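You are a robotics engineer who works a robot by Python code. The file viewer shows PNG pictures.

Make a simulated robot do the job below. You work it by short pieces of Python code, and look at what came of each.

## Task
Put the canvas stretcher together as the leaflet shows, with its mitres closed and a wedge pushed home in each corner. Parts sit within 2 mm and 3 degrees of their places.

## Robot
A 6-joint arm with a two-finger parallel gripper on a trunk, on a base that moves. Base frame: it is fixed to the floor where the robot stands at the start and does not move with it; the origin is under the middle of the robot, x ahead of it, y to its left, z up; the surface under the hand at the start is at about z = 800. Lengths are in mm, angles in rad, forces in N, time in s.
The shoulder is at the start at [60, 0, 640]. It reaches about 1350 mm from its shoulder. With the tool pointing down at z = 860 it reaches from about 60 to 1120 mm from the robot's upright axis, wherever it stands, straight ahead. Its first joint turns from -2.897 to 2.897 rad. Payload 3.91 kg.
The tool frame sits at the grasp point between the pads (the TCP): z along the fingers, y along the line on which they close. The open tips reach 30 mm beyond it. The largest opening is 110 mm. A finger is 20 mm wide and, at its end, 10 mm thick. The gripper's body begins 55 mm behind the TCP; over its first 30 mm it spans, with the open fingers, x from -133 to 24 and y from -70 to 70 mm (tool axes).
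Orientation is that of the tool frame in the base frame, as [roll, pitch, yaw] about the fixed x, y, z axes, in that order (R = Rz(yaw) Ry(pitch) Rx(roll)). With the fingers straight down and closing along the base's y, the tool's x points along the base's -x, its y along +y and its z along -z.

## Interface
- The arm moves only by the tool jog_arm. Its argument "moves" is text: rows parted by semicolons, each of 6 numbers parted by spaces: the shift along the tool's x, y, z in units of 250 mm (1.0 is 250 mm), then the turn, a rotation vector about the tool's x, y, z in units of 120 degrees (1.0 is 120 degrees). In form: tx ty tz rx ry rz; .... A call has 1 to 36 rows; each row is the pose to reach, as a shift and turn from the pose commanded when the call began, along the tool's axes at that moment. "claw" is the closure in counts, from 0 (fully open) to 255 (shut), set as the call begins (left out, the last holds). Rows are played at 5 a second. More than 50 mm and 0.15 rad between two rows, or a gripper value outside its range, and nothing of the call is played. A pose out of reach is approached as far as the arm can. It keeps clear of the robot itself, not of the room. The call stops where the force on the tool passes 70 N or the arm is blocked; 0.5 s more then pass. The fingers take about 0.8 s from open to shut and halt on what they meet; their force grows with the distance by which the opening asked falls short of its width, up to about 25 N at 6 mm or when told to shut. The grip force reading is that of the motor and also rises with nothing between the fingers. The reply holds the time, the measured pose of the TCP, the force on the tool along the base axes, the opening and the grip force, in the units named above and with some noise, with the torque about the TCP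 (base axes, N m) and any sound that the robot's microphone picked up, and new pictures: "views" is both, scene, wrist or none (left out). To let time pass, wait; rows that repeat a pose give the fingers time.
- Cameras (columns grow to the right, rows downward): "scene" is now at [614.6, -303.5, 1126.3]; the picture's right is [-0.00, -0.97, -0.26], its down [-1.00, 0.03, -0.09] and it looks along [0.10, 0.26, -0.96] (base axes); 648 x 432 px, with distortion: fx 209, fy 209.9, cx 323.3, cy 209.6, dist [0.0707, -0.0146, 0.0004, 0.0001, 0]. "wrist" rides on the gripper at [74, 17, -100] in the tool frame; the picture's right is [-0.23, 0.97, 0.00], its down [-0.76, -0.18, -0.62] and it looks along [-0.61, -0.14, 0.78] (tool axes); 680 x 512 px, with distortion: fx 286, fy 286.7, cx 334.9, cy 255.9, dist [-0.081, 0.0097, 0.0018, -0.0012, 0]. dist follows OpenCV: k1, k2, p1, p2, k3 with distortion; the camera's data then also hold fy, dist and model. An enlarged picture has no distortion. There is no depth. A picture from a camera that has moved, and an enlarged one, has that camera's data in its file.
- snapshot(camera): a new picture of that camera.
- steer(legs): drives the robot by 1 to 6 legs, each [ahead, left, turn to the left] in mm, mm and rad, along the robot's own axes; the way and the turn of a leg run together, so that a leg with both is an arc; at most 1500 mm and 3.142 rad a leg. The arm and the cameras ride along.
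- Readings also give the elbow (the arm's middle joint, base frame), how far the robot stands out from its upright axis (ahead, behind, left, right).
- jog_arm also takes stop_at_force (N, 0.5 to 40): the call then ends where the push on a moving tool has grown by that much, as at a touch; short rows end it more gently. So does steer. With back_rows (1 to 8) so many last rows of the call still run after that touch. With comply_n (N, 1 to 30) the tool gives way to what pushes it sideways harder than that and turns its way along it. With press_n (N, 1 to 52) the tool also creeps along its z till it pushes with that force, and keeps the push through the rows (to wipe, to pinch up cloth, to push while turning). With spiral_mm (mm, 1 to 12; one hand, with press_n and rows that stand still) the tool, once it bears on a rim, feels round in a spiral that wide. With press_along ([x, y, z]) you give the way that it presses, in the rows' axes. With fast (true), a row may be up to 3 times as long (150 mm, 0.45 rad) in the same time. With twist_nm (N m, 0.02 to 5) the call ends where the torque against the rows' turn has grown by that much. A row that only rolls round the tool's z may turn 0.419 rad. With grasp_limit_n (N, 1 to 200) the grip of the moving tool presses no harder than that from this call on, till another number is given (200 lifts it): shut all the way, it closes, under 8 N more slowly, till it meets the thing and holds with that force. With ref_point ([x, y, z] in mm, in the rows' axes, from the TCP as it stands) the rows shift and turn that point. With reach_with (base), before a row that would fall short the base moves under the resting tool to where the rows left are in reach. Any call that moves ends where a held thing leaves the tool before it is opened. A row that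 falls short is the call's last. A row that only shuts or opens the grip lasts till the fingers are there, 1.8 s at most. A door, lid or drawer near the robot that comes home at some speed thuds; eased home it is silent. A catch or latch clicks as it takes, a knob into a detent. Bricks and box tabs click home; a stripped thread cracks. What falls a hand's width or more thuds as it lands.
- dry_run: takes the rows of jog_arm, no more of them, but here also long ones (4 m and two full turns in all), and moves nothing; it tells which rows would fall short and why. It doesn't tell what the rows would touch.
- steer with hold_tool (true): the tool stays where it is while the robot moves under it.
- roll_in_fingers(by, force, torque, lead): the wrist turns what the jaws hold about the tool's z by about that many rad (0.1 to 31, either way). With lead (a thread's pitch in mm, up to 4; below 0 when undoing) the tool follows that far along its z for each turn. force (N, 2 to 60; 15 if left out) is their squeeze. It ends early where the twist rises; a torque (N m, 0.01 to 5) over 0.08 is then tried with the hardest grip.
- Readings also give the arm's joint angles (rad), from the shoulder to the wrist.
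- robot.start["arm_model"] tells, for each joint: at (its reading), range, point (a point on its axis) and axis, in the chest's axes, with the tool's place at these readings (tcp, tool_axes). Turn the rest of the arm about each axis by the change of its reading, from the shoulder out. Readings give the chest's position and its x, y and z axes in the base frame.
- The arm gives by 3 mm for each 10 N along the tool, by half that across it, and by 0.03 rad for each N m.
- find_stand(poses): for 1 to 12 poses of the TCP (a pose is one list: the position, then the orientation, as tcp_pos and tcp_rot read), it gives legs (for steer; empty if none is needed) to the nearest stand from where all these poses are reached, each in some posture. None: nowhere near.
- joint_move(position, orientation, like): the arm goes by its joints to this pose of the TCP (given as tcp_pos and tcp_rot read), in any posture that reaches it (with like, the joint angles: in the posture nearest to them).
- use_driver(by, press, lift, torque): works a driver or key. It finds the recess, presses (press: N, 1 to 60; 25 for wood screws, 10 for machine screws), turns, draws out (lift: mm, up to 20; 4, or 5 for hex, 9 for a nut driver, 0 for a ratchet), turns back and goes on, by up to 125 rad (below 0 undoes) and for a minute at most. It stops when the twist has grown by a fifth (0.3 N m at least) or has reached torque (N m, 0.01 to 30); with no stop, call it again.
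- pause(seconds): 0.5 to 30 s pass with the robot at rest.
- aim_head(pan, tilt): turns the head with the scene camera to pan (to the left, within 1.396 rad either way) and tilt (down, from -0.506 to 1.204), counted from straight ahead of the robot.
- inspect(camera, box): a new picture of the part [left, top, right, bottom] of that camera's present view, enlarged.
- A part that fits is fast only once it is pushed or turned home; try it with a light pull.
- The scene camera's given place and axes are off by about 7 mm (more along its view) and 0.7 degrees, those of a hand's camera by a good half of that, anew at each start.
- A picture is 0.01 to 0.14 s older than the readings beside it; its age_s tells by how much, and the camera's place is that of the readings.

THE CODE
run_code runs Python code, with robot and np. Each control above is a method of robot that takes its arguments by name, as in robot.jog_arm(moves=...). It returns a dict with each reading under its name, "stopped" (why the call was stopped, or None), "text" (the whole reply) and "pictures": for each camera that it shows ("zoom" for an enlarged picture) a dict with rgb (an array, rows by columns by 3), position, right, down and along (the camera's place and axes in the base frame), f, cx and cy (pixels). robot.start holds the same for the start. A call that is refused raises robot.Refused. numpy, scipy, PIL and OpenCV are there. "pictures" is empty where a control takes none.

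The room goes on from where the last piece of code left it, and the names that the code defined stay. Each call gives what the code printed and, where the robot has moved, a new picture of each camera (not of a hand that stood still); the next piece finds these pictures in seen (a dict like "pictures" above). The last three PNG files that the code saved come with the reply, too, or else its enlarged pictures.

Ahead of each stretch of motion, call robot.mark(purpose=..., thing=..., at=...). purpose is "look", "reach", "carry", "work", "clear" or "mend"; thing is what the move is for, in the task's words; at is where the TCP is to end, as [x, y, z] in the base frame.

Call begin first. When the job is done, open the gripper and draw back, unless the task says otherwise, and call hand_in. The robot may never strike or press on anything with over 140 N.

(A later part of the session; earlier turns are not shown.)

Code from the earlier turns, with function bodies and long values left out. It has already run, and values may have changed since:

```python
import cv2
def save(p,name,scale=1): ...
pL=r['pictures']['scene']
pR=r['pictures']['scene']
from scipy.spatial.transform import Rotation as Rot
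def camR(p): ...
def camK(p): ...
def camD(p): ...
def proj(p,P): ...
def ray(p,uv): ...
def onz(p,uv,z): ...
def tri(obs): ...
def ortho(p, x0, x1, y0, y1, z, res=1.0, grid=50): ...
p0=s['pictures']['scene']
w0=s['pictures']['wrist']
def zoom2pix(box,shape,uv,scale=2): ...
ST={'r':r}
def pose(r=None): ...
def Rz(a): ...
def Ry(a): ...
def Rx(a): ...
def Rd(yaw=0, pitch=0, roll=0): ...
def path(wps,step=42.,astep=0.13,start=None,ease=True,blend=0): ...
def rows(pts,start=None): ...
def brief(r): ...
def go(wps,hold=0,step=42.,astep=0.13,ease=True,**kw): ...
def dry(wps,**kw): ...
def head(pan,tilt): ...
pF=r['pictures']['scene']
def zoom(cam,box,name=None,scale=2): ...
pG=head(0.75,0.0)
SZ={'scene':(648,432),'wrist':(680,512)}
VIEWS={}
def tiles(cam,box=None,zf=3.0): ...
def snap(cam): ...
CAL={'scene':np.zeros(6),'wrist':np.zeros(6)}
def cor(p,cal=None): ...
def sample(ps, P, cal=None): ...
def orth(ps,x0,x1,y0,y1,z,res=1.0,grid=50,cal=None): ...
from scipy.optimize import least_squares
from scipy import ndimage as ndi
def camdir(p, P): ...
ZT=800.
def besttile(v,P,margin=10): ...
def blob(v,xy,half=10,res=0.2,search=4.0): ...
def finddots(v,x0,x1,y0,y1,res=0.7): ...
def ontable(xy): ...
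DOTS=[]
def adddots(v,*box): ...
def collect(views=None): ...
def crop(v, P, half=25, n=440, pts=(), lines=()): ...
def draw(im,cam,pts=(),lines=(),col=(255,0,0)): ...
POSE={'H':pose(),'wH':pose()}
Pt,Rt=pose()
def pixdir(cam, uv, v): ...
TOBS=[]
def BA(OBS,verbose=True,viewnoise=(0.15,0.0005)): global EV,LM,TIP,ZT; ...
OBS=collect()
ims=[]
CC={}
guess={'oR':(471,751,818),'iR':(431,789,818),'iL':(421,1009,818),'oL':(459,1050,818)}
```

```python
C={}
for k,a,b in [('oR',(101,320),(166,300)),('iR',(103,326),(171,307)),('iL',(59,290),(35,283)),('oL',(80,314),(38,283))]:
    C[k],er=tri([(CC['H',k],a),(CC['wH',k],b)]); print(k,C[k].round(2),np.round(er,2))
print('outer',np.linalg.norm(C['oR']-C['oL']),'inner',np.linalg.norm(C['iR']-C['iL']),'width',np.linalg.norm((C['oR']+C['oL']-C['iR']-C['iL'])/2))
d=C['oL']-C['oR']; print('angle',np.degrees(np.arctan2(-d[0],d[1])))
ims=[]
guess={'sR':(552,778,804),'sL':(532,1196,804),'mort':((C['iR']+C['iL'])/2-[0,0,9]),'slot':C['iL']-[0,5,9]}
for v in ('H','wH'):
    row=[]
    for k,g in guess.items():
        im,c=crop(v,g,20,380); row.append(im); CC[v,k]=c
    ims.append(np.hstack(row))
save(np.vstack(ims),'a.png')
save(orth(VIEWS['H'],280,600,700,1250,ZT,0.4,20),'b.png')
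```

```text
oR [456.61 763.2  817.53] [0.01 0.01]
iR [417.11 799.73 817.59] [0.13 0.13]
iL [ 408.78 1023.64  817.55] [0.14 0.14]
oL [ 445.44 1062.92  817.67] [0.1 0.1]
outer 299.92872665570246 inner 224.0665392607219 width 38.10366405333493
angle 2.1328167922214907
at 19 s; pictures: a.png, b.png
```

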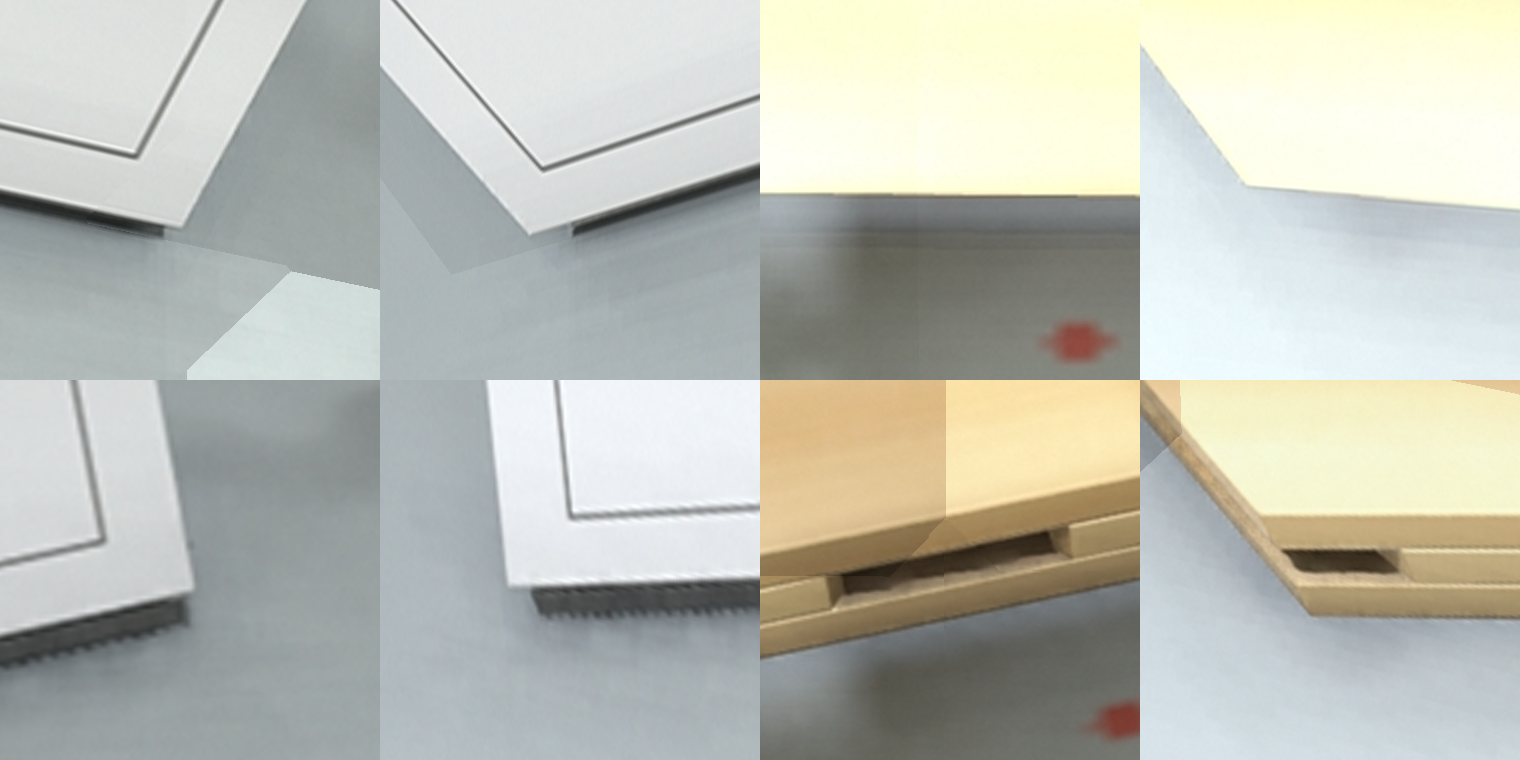

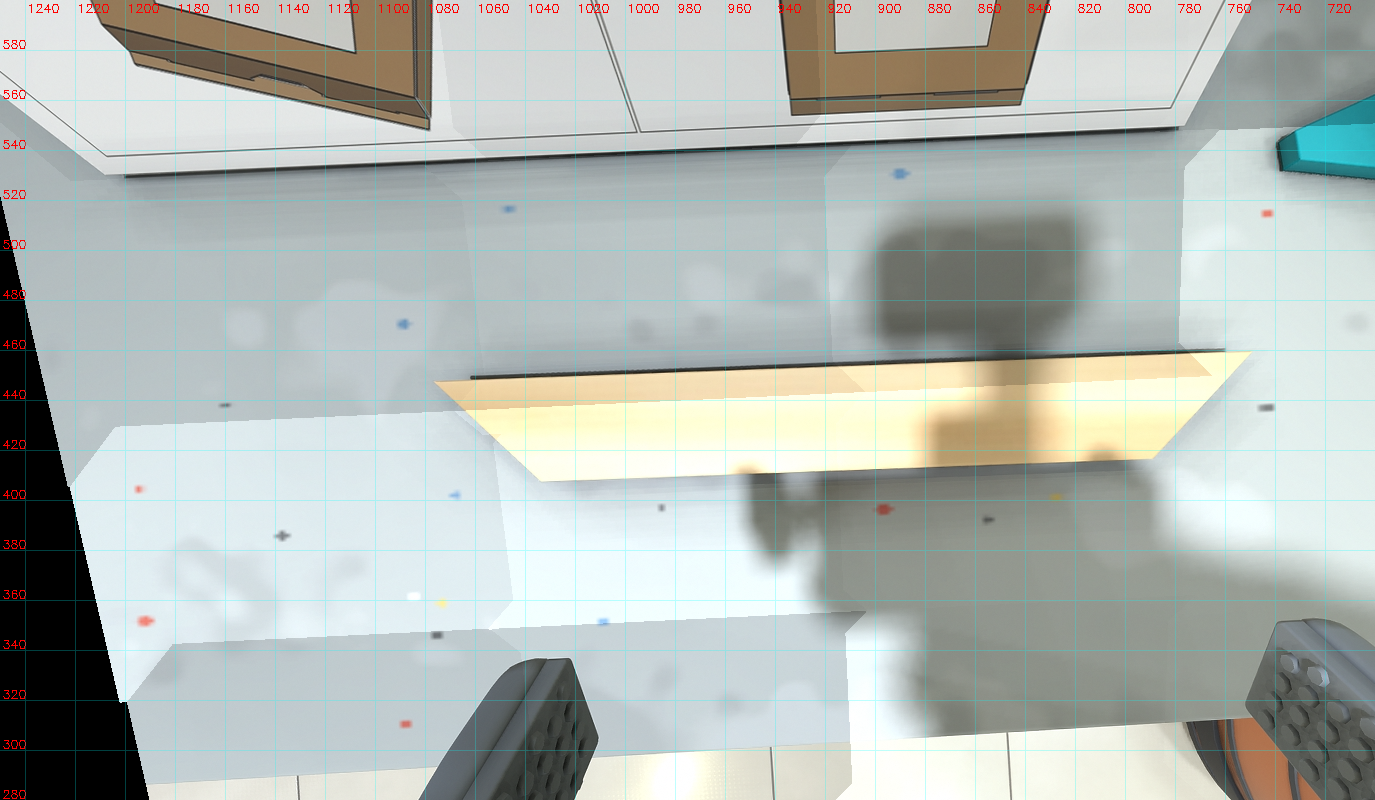

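```python
for k,a,b in [('sR',(184,226),(193,211)),('sL',(150,234),(128,206))]:
    C[k],er=tri([(CC['H',k],a),(CC['wH',k],b)]); print(k,C[k].round(2),np.round(er,2))
d=C['sL']-C['sR']; SANG=np.degrees(np.arctan2(-d[0],d[1])); print('stand angle',SANG,np.linalg.norm(d))
def plane(v,O,ex,ey,x0,x1,y0,y1,res,grid=0):
    ps=VIEWS[v] if isinstance(v,str) else v
    a=np.arange(x0,x1,res); b=np.arange(y1,y0,-res)
    G=np.array(O,float)+a[None,:,None]*np.array(ex,float)+b[:,None,None]*np.array(ey,float); im=sample(ps,G)
    if grid:
        ov=im.copy()
        for t in np.arange(np.ceil(x0/grid)*grid,x1,grid):
            c_=int(round((t-x0)/res)); cv2.line(ov,(c_,0),(c_,im.shape[0]),(0,255,255),1)
            for I in (im,ov): cv2.putText(I,'%g'%t,(c_+2,12),0,0.4,(255,0,0),1)
        for t in np.arange(np.ceil(y0/grid)*grid,y1,grid):
            r_=int(round((y1-t)/res)); cv2.line(ov,(0,r_),(im.shape[1],r_),(0,255,255),1)
            for I in (im,ov): cv2.putText(I,'%g'%t,(2,r_-2),0,0.4,(255,0,0),1)
        im=cv2.addWeighted(im,0.75,ov,0.25,0)
    return im
ex=(C['iR']-C['iL']); ex[2]=0; ex/=np.linalg.norm(ex); O=(C['iR']+C['iL'])/2; O[2]=ZT
zs=[]
for P in (O+[0,0,9],C['iL']-[0,0,9]):
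    u=proj(cor(VIEWS['wH'][0]),[P])[0]; z=zoom('wrist',[u[0]-56,u[1]-42,u[0]+56,u[1]+42]); z['cam']='wrist'; VIEWS['wH'].append(z)
a=plane('wH',O,ex,(0,0,1),-30,30,-3,21,0.05,5); b=plane('wH',O,ex,(0,0,1),-130,-70,-3,21,0.05,5)
save(np.vstack([a,b]),'a.png')
```

```text
sR [546.87 779.8  805.  ] [0.2 0.2]
sL [ 527.57 1200.81  805.13] [0.18 0.18]
stand angle 2.6234921815299526 421.4496015338898
at 19 s; pictures: a.png
```

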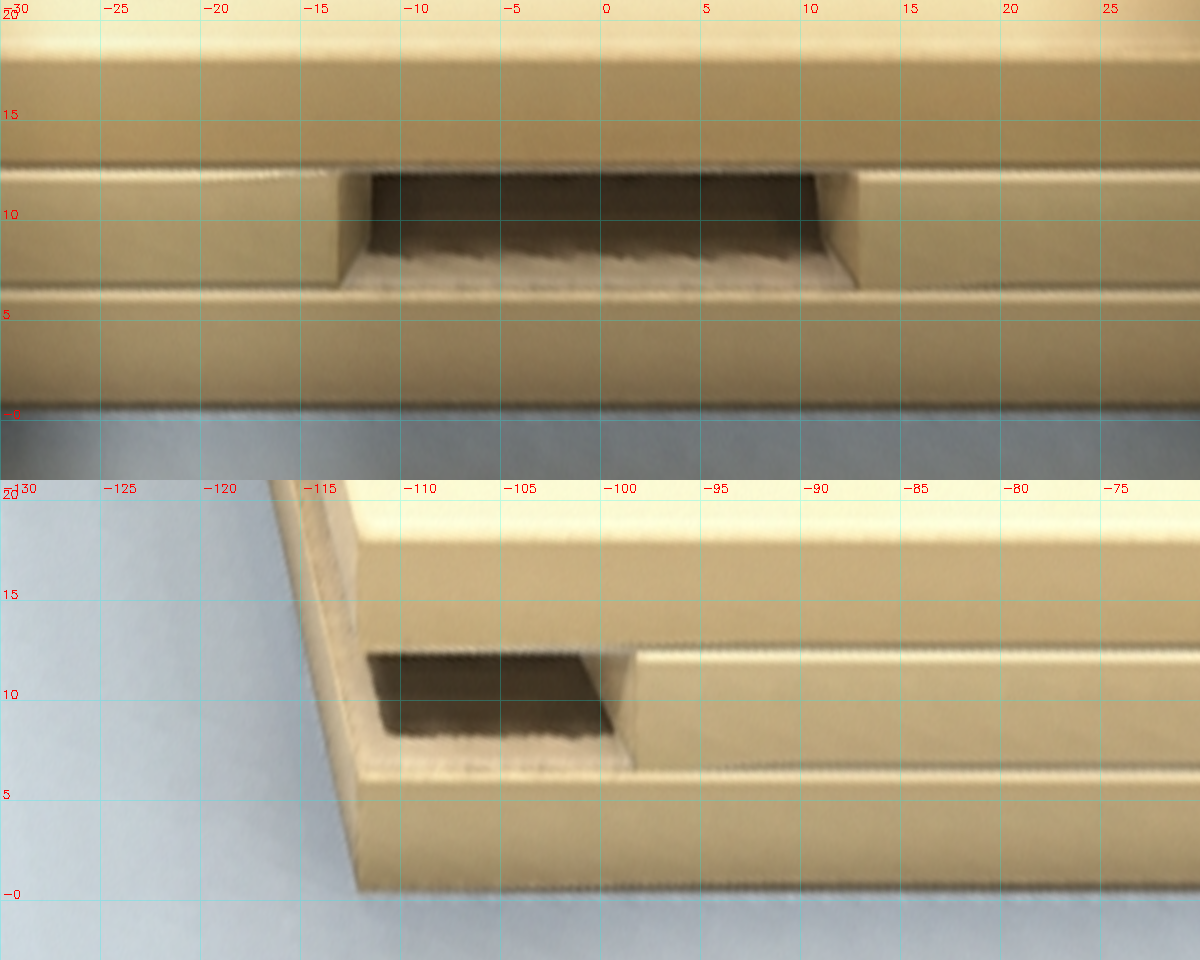

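```python
a_=np.radians(SANG); nS=np.array([np.cos(a_),np.sin(a_),0]); wS=np.array([-np.sin(a_),np.cos(a_),0]); ez=np.array([0,0,1.])
tgt=C['sR']+165*wS; tgt[2]=0
ic=(C['iR']+C['iL'])/2; ic[2]=0
Pstart=ic-nS*(21.7+9)-wS*2+ez*836; Pend=tgt-nS*(38+21.7)+ez*836
print(Pstart,Pend)
Rp=Rd(SANG,25)
robot.mark(purpose='carry',thing='first long bar',at=list(Pend.round(1)))
r=go([(Pstart-nS*6+ez*22,Rp,40),(Pstart,Rp,15),(Pend-nS*5,Rp,14)],hold=1,views='both')
print(r['text'])
```

```text
[382.36899475 908.27886413 836.        ] [479.67529565 941.89177577 836.        ]
t 21.7 tcp [475.4, 940.0, 835.3] yaw/pitch/roll 2.44 25.15 0.03 F [-1.2, 0.1, 0.3] T [0.01, -0.01, 0.02] open 110.0 grip 0.1 stopped None
    ["joints allow a turn about the tool's z of: [1.745, -4.189]"]
time_s: 21.7
tcp_pos: [475.4, 940.0, 835.3]
tcp_rot: [3.141, 0.439, -3.099]
wrist_force: [-1.2, 0.1, 0.3]
wrist_torque: [0.01, -0.01, 0.02]
opening: 110.0
grip_force: 0.1
joint angles: [-1.234, 0.749, 0.0, 0.935, -0.421, 1.304, 1.274]
elbow: [203.9, 411.7, 1046.2]
joints allow a turn about the tool's z of: [1.745, -4.189]
robot x, y, heading: [0.4, 2.6, -0.002]
stands out: [552.0, 305.0, 1010.0, 304.0]
chest position: [60.9, 3.8, 638.3]
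chest axes: [[1.0, 0.0, -0.0027], [0.0, 1.0, -0.005], [0.0027, 0.005, 1.0]]
head pan, tilt: [0.002, 0.3]
at 22 s; pictures: scene, wrist
```

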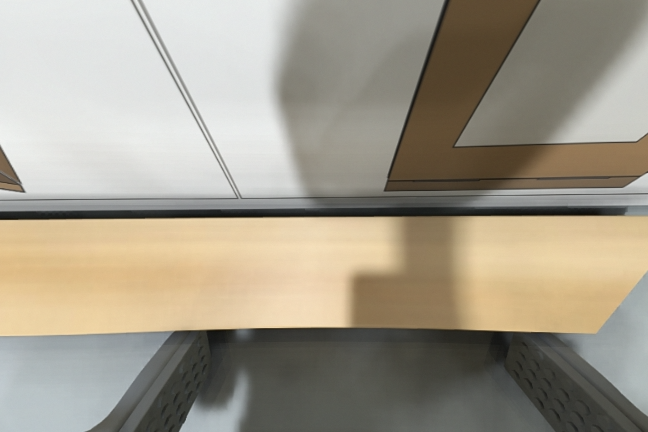

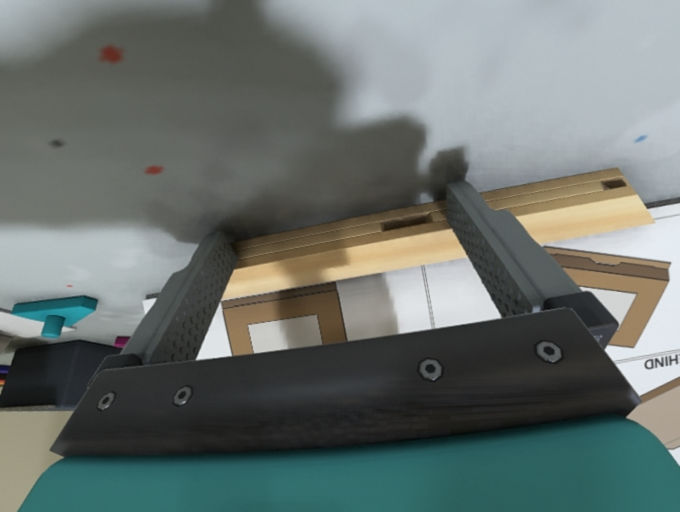

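```python
P,R=pose()
r=go([(P+nS*8,R,1.0)],ease=False,stop_at_force=4)
r=robot.pause(seconds=0.5); ST['r']=r; brief(r)
VIEWS['I']=[snap('scene')]; VIEWS['wI']=[snap('wrist')]
a=orth(VIEWS['I'],460,580,760,1120,ZT+18,0.3,20); b=orth(VIEWS['wI'],460,580,760,1120,ZT+18,0.3,20); c=orth(VIEWS['I'],460,580,760,1120,805,0.3,20)
save(np.vstack([a,b,c]),'a.png')
```

```text
t 24.0 tcp [482.7, 940.9, 836.1] yaw/pitch/roll 2.44 25.15 0.15 F [-0.7, 0.8, -0.2] T [-0.02, 0.04, 0.04] open 110.0 grip 0.0 stopped None
    ["joints allow a turn about the tool's z of: [1.745, -4.189]"]
t 24.6 tcp [482.8, 940.9, 836.1] yaw/pitch/roll 2.44 25.15 0.15 F [0.3, 0.4, -0.8] T [-0.02, 0.04, 0.01] open 110.0 grip 0.0 stopped None
    ['mean force: [-0.74, -0.24, -0.19]']
at 25 s; pictures: scene, wrist, a.png
```

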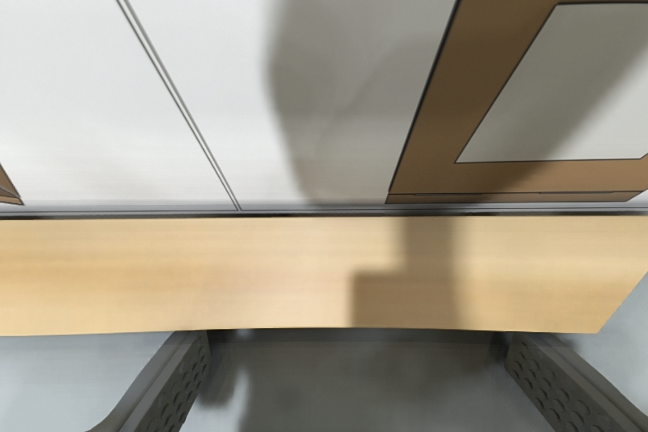

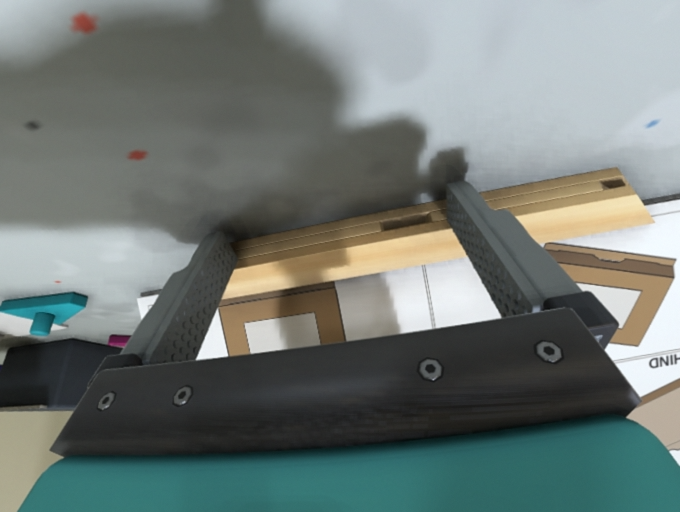

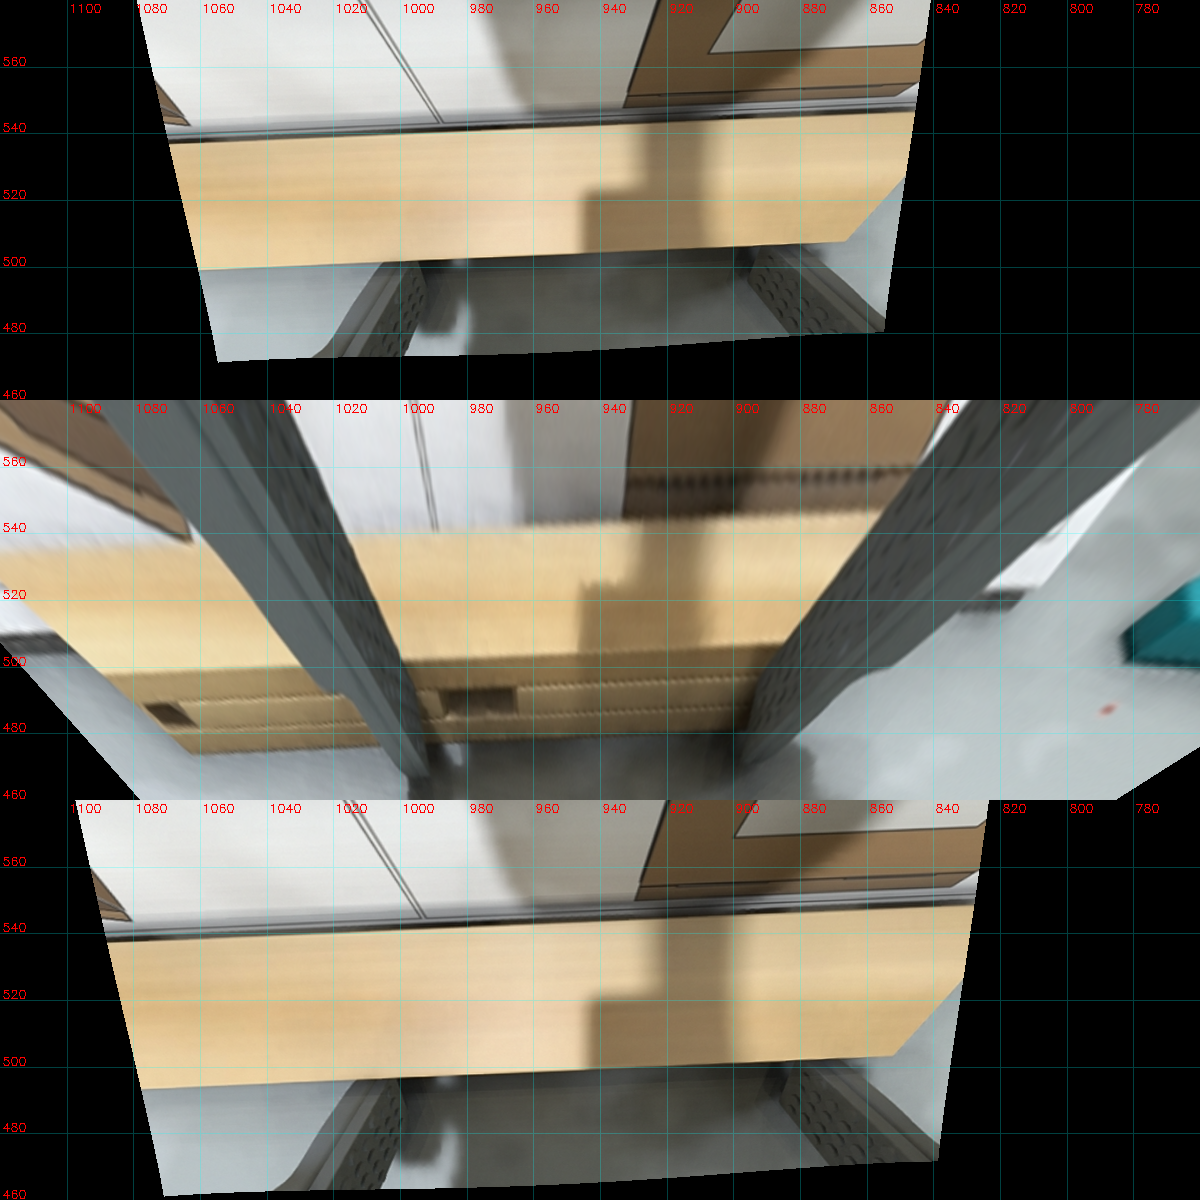

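```python
VIEWS['I']+=tiles('scene',[150,100,520,260],3)
def leafplane(v,th,res=0.15):
    t=np.radians(th); up=nS*np.sin(t)+ez*np.cos(t)
    return plane(v,C['sR'],-wS,up,-250,-60,-10,50,res,10)
def sc(th):
    t=np.radians(th); up=nS*np.sin(t)+ez*np.cos(t)
    A=plane('H',C['sR'],-wS,up,-170,-40,5,110,0.3).astype(float).mean(2); B=plane('wH',C['sR'],-wS,up,-170,-40,5,110,0.3).astype(float).mean(2)
    return np.corrcoef(A.ravel(),B.ravel())[0,1]
for th in (20,24,26,28,29,30,31,32,35): print(th,round(sc(th),3))
th=max(np.arange(22,36,0.5),key=sc); print(th)
save(np.vstack([leafplane('H',th),leafplane('I',th)]),'a.png')
```

```text
20 0.233
24 0.244
26 0.246
28 0.261
29 0.269
30 0.256
31 0.224
32 0.199
35 0.153
29.0
at 25 s; pictures: a.png
```

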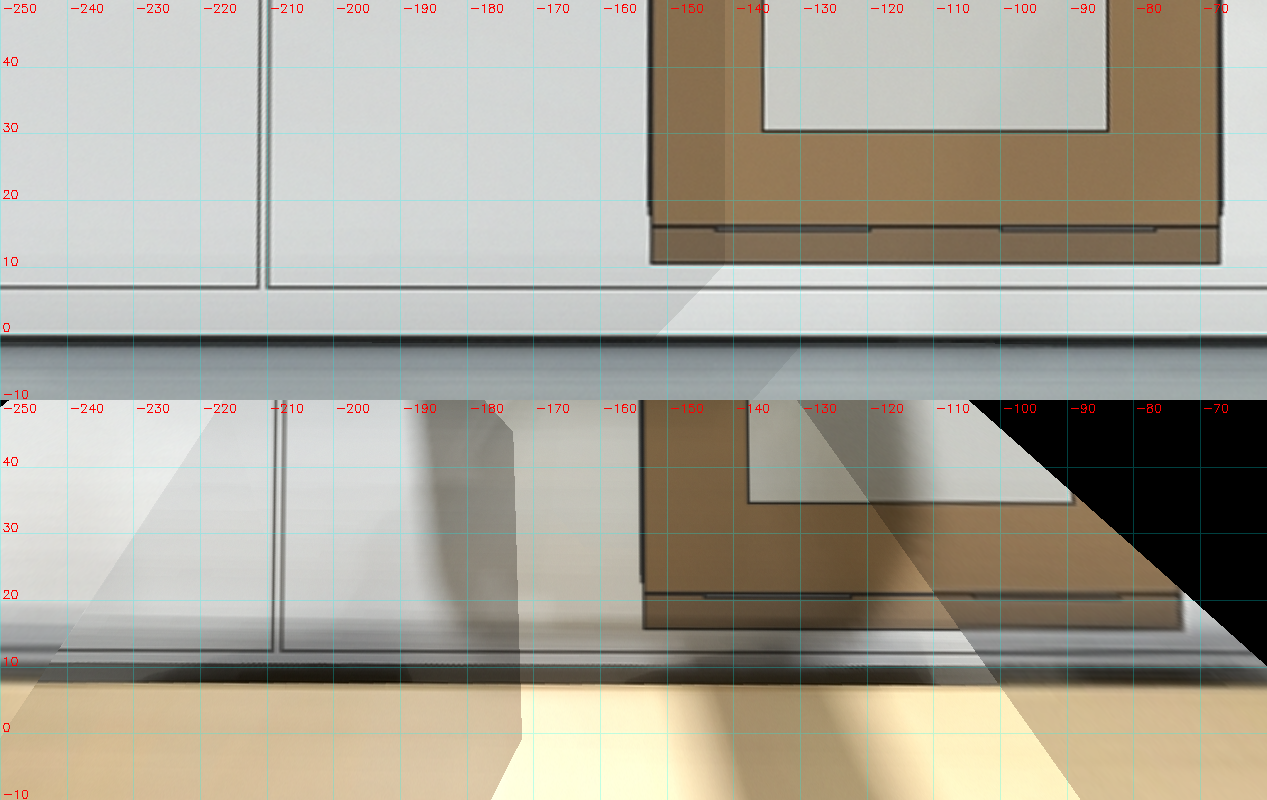

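```python
ZT=799.8
def T3(*obs): 
    X,e=tri([(cor(p),uv) for p,uv in obs]); return X.round(1),np.round(e,1)
print('label',T3((p0,(708/2,296/2)),(pR,(167/2,155/2)),(w0,(829/2,542/2))),T3((p0,(722/2,481/2)),(pR,(199/2,432/2)),(w0,(806/2,403/2))))
print('label L',T3((p0,(594/2,314/2)),(pL,(1074/2,198/2))),T3((p0,(603/2,487/2)),(pL,(1091/2,433/2))))
print('leaf1 top R',T3((pL,(484/2,437/2)),(pF,(457,176))),'top L',T3((pL,(414/2,441/2)),(pF,(135,188)),(pG,(727/2,207/2))))
print('leaf2 top R',T3((pL,(406/2,372/2)),(pF,(112,149)),(pG,(659/2,169/2))))
save(orth([pR],380,1020,-800,-180,ZT+18,0.6,50),'a.png')
save(orth([p0],350,1000,-480,700,ZT+18,0.8,50),'b.png')
```

```text
label (array([ 704.3, -261.5,  875.5]), array([0.6, 0. , 0.5])) (array([ 591.1, -267.9,  875.6]), array([0.5, 0.3, 0.7]))
label L (array([ 699.9, -187.1,  878.2]), array([0.4, 0.4])) (array([ 587., -194.,  879.]), array([0.4, 0.4]))
leaf1 top R (array([ 579.9,  227.4, 1058.3]), array([6.7, 6.7])) top L (array([ 553.7,  648.4, 1066.2]), array([1.9, 1.4, 1. ]))
leaf2 top R (array([ 693.6,  785.6, 1064.7]), array([0.1, 0.5, 0.6]))
at 25 s; pictures: a.png, b.png
```

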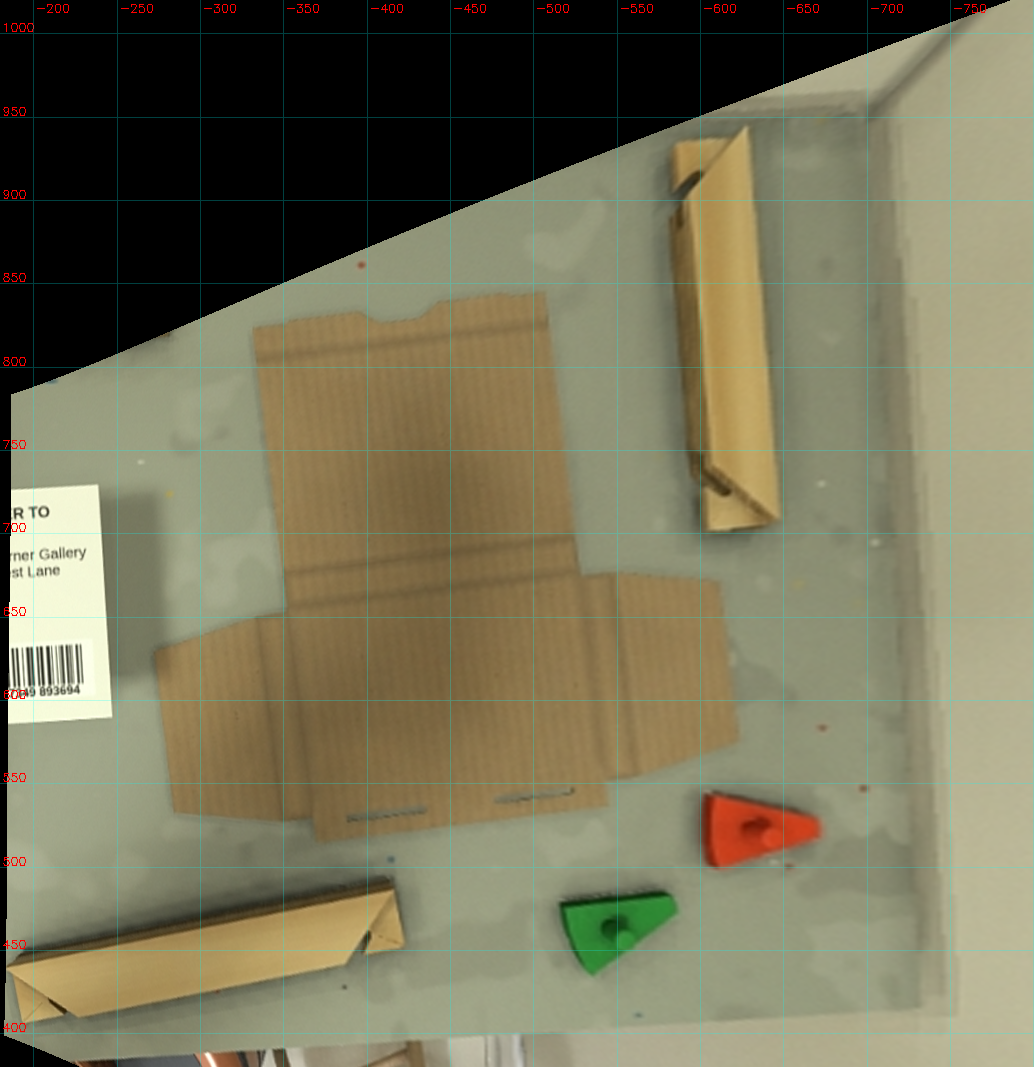

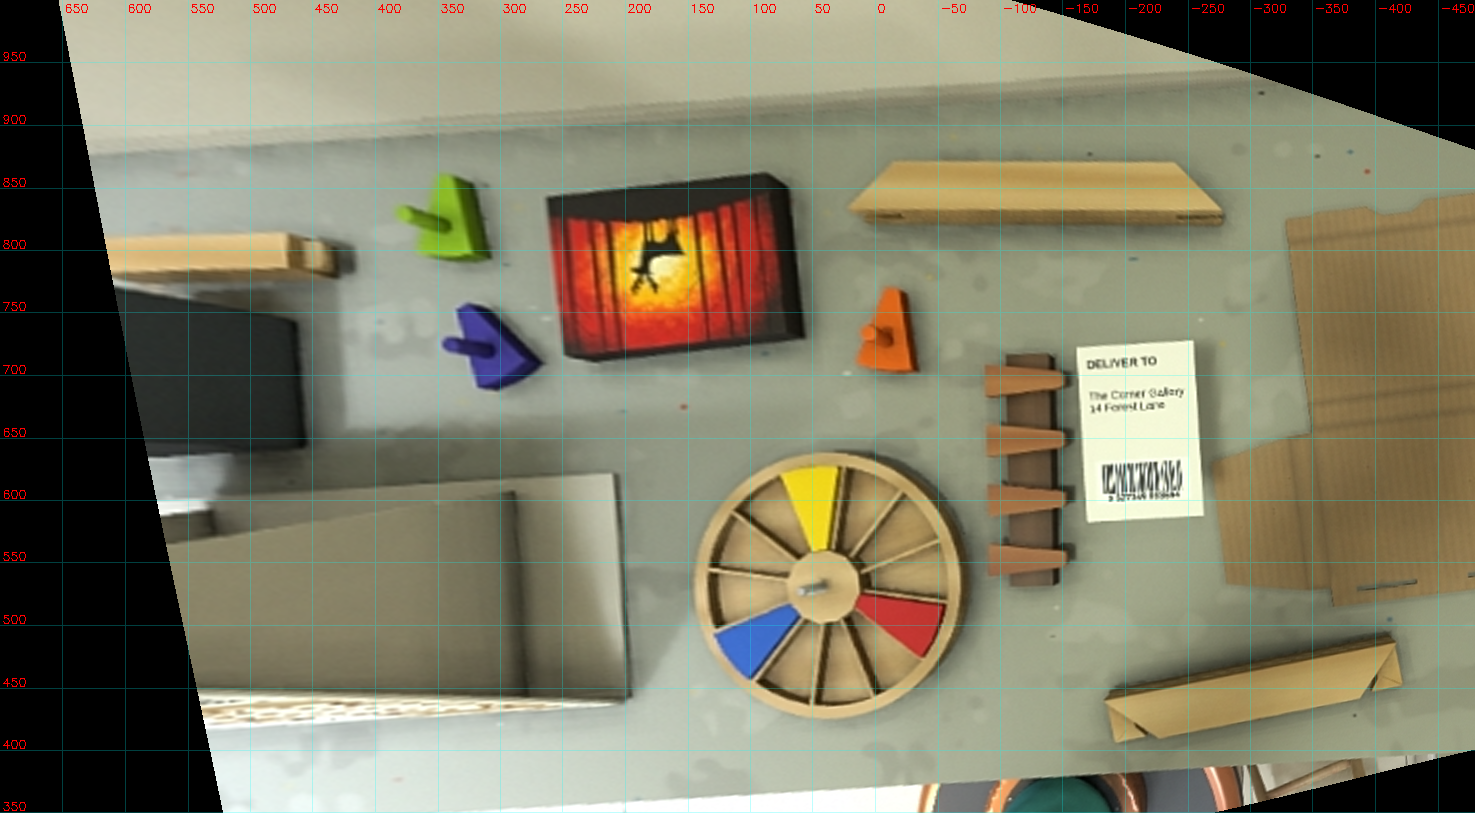

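```python
def claw(op): return int(round(np.clip(255*(1-op/110.),0,255)))
P,R=pose()
robot.mark(purpose='reach',thing='first short bar',at=[760,-622,950])
wps=[(P-nS*22+ez*8,R,22),((410,880,935),Rd(3,20),48),((370,690,1075),Rd(3,10),48),((385,220,1085),Rd(4,0),48),((500,-110,1050),Rd(4,0),48)]
pts=path(wps); print(len(pts)); print(robot.dry_run(moves=rows(pts))['text'])
r=go(wps,claw=claw(70))
head(0,0.05)
def shot(name,zs=3,zw=3,bs=None,bw=(0,0,680,340)):
    VIEWS[name]=[snap('scene')]+(tiles('scene',bs,zs) if zs else []); POSE[name]=pose()
    VIEWS['w'+name]=[snap('wrist')]+(tiles('wrist',list(bw),zw) if zw else []); POSE['w'+name]=pose()
shot('J')
save(orth(VIEWS['J'],380,950,-500,300,ZT+18,0.6,50),'a.png')
```

```text
28
every row is in reach
t 31.3 tcp [501.9, -111.5, 1048.7] yaw/pitch/roll 3.82 -0.00 -0.03 F [0.6, 0.1, 0.8] T [0.0, 0.04, 0.0] open 70.2 grip 0.1 stopped None
    ["joints allow a turn about the tool's z of: [3.316, -2.618]"]
[0.002, 0.052] []
at 32 s; pictures: scene, wrist, a.png
```

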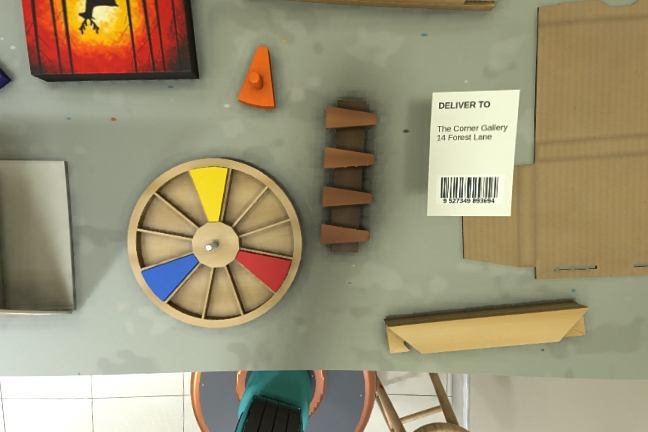

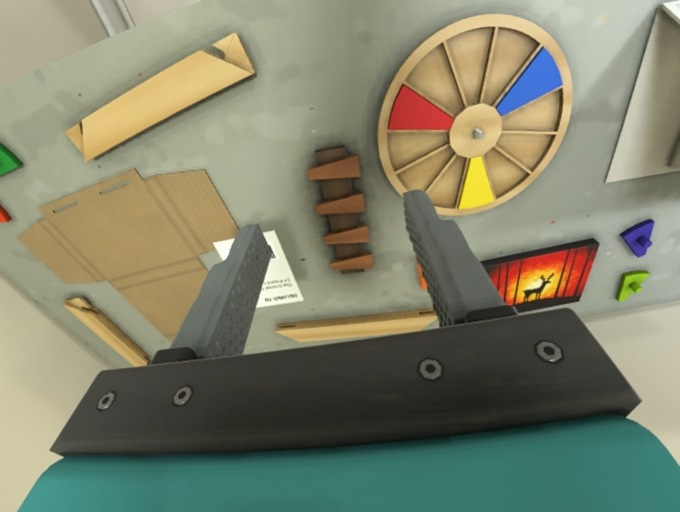

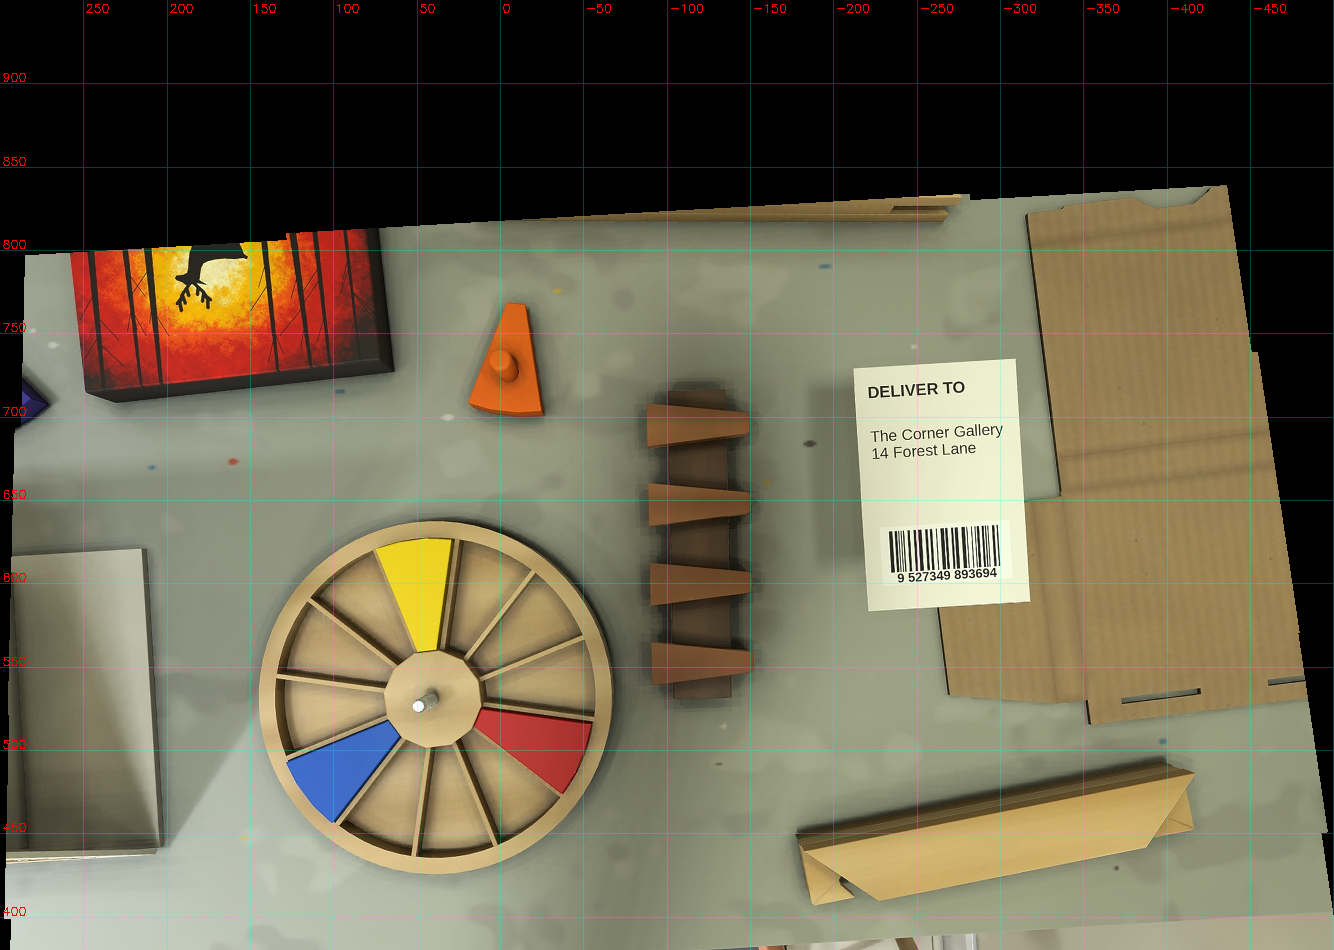

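```python
wps=[((765,-624,945),Rd(4.8,0),48)]
r=go(wps,claw=claw(60))
shot('K')
adddots('J',380,830,-480,280); adddots('K',640,980,-740,-380)
OBS=collect(); e=BA(OBS)
save(orth(VIEWS['K'],660,1010,-780,-480,ZT+18,0.35,20),'a.png')
```

```text
t 35.8 tcp [768.4, -620.7, 943.7] yaw/pitch/roll 4.90 -0.17 0.09 F [-0.2, -1.0, 0.3] T [0.0, 0.01, 0.0] open 59.9 grip 0.1 stopped None
    ["joints allow a turn about the tool's z of: [3.665, -2.094]"]
scene [-12.     8.17  -1.53] [-0.445 -0.244  0.389] sd [0.14 0.2  0.26]
wrist [ 2.82 -5.56  6.77] [ 0.43  -0.527 -0.085] sd [0.16 0.23 0.28]
table z 799.69 +- 0.25 tip [ 9.54 55.87 30.74] [1.2 0.9 0.6 1.5 1.1 1.2 0.7 0.1]
  G 19 rms mm 0.08 max 0.16 [-0.   -0.04  0.18] [ 0.004 -0.018 -0.019]
  H 18 rms mm 0.02 max 0.06 [-0.06 -0.03 -0.1 ] [ 0.004 -0.011  0.007]
  J 12 rms mm 0.07 max 0.11 [0.12 0.07 0.02] [-0.001 -0.008  0.008]
  K 3 rms mm 0.12 max 0.14 [ 0.05 -0.25 -0.06] [ 0.016  0.013 -0.017]
  p0 5 rms mm 0.36 max 0.48 [0.04 0.04 0.02] [-0.008  0.008 -0.002]
  pB 4 rms mm 0.51 max 0.60 [0.12 0.05 0.  ] [-0.011  0.029  0.01 ]
  pF 1 rms mm 1.23 max 1.23 [ 0.02 -0.03  0.05] [0.013 0.015 0.002]
  pL 4 rms mm 1.00 max 1.84 [-0.07  0.01  0.04] [-0.006 -0.019 -0.003]
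  pR 3 rms mm 0.44 max 0.54 [ 0.06  0.01 -0.02] [-0.003  0.008 -0.002]
  w0 5 rms mm 0.46 max 0.58 [-0.05  0.16  0.17] [-0.082 -0.019 -0.007]
  wG 12 rms mm 0.14 max 0.21 [-0.04 -0.04 -1.65] [ 0.068  0.039 -0.019]
  wH 10 rms mm 0.05 max 0.11 [-0.07  0.14  0.16] [-0.027  0.    -0.018]
  wI 1 rms mm 0.84 max 0.84 [-0.06  0.04 -0.07] [-0.006 -0.016 -0.004]
  wJ 12 rms mm 0.19 max 0.49 [ 0.61 -0.08 -0.03] [ 0.01  -0.001  0.034]
  wK 3 rms mm 0.11 max 0.13 [ 0.08 -0.57  0.06] [0.038 0.012 0.021]
at 36 s; pictures: scene, wrist, a.png
```

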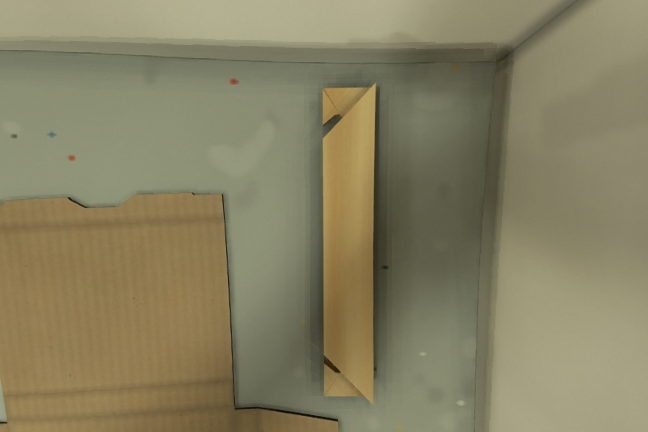

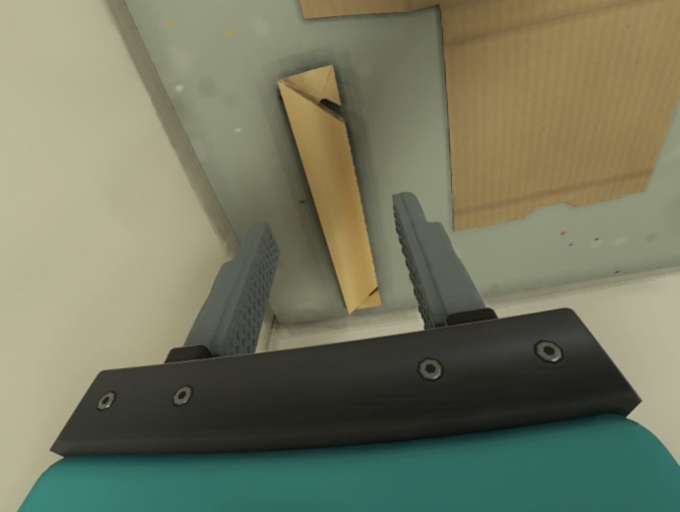

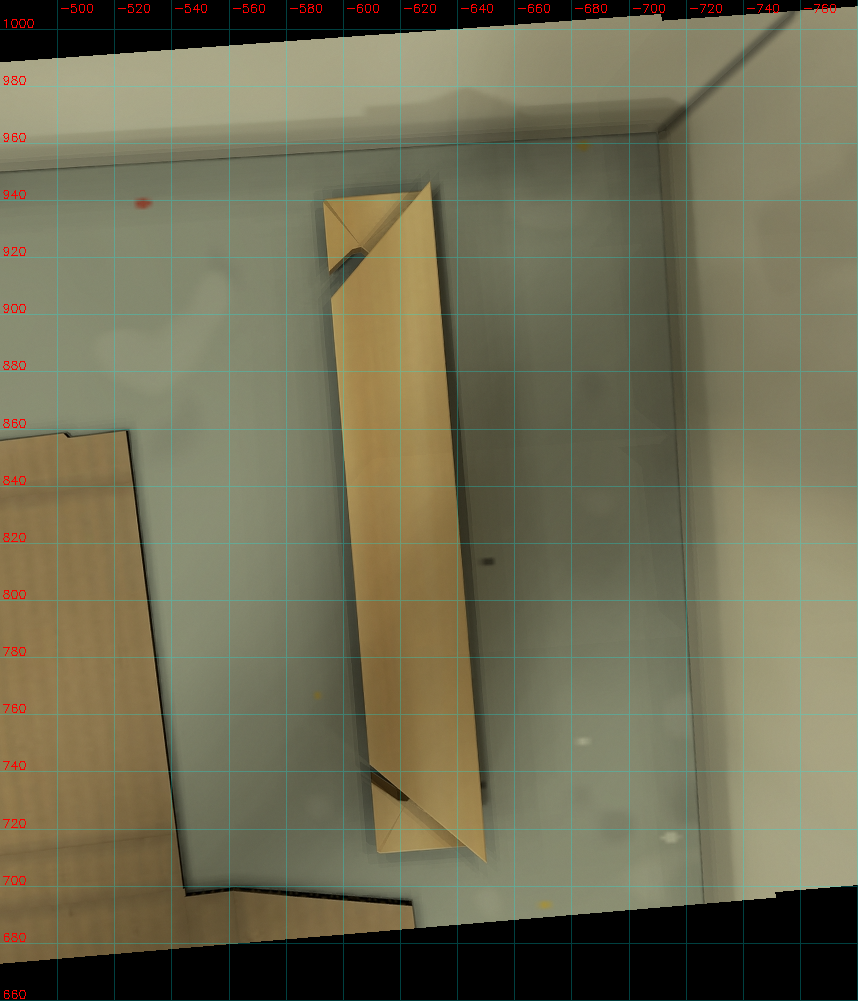

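```python
def addzoom(v,P,zf=6):
    cam=VIEWS[v][0]['cam']; u=proj(cor(VIEWS[v][0]),[P])[0]; W,H=SZ[cam]; w,h=W/zf/2,H/zf/2
    u=np.clip(u,[w,h],[W-w,H-h])
    z=zoom(cam,[u[0]-w,u[1]-h,u[0]+w,u[1]+h]); z['cam']=cam; VIEWS[v].append(z); return z
ims=[]
for v,P in (('K',(925,-610,812)),('K',(722,-628,812)),('wK',(925,-610,812)),('wK',(722,-628,812))):
    addzoom(v,np.array(P,float),5); ims.append(crop(v,P,32,600)[0])
save(np.vstack([np.hstack(ims[:2]),np.hstack(ims[2:])]),'a.png')
a=crop('J',(425,-200,810),32,600)[0]; b=crop('wJ',(425,-200,810),32,600)[0]; c=crop('wG',(425,-200,810),32,600)[0]; d=crop('wG',(925,-610,812),32,600)[0]
save(np.vstack([np.hstack([a,b]),np.hstack([c,d])]),'b.png')
```

```text
at 36 s; pictures: a.png, b.png
```

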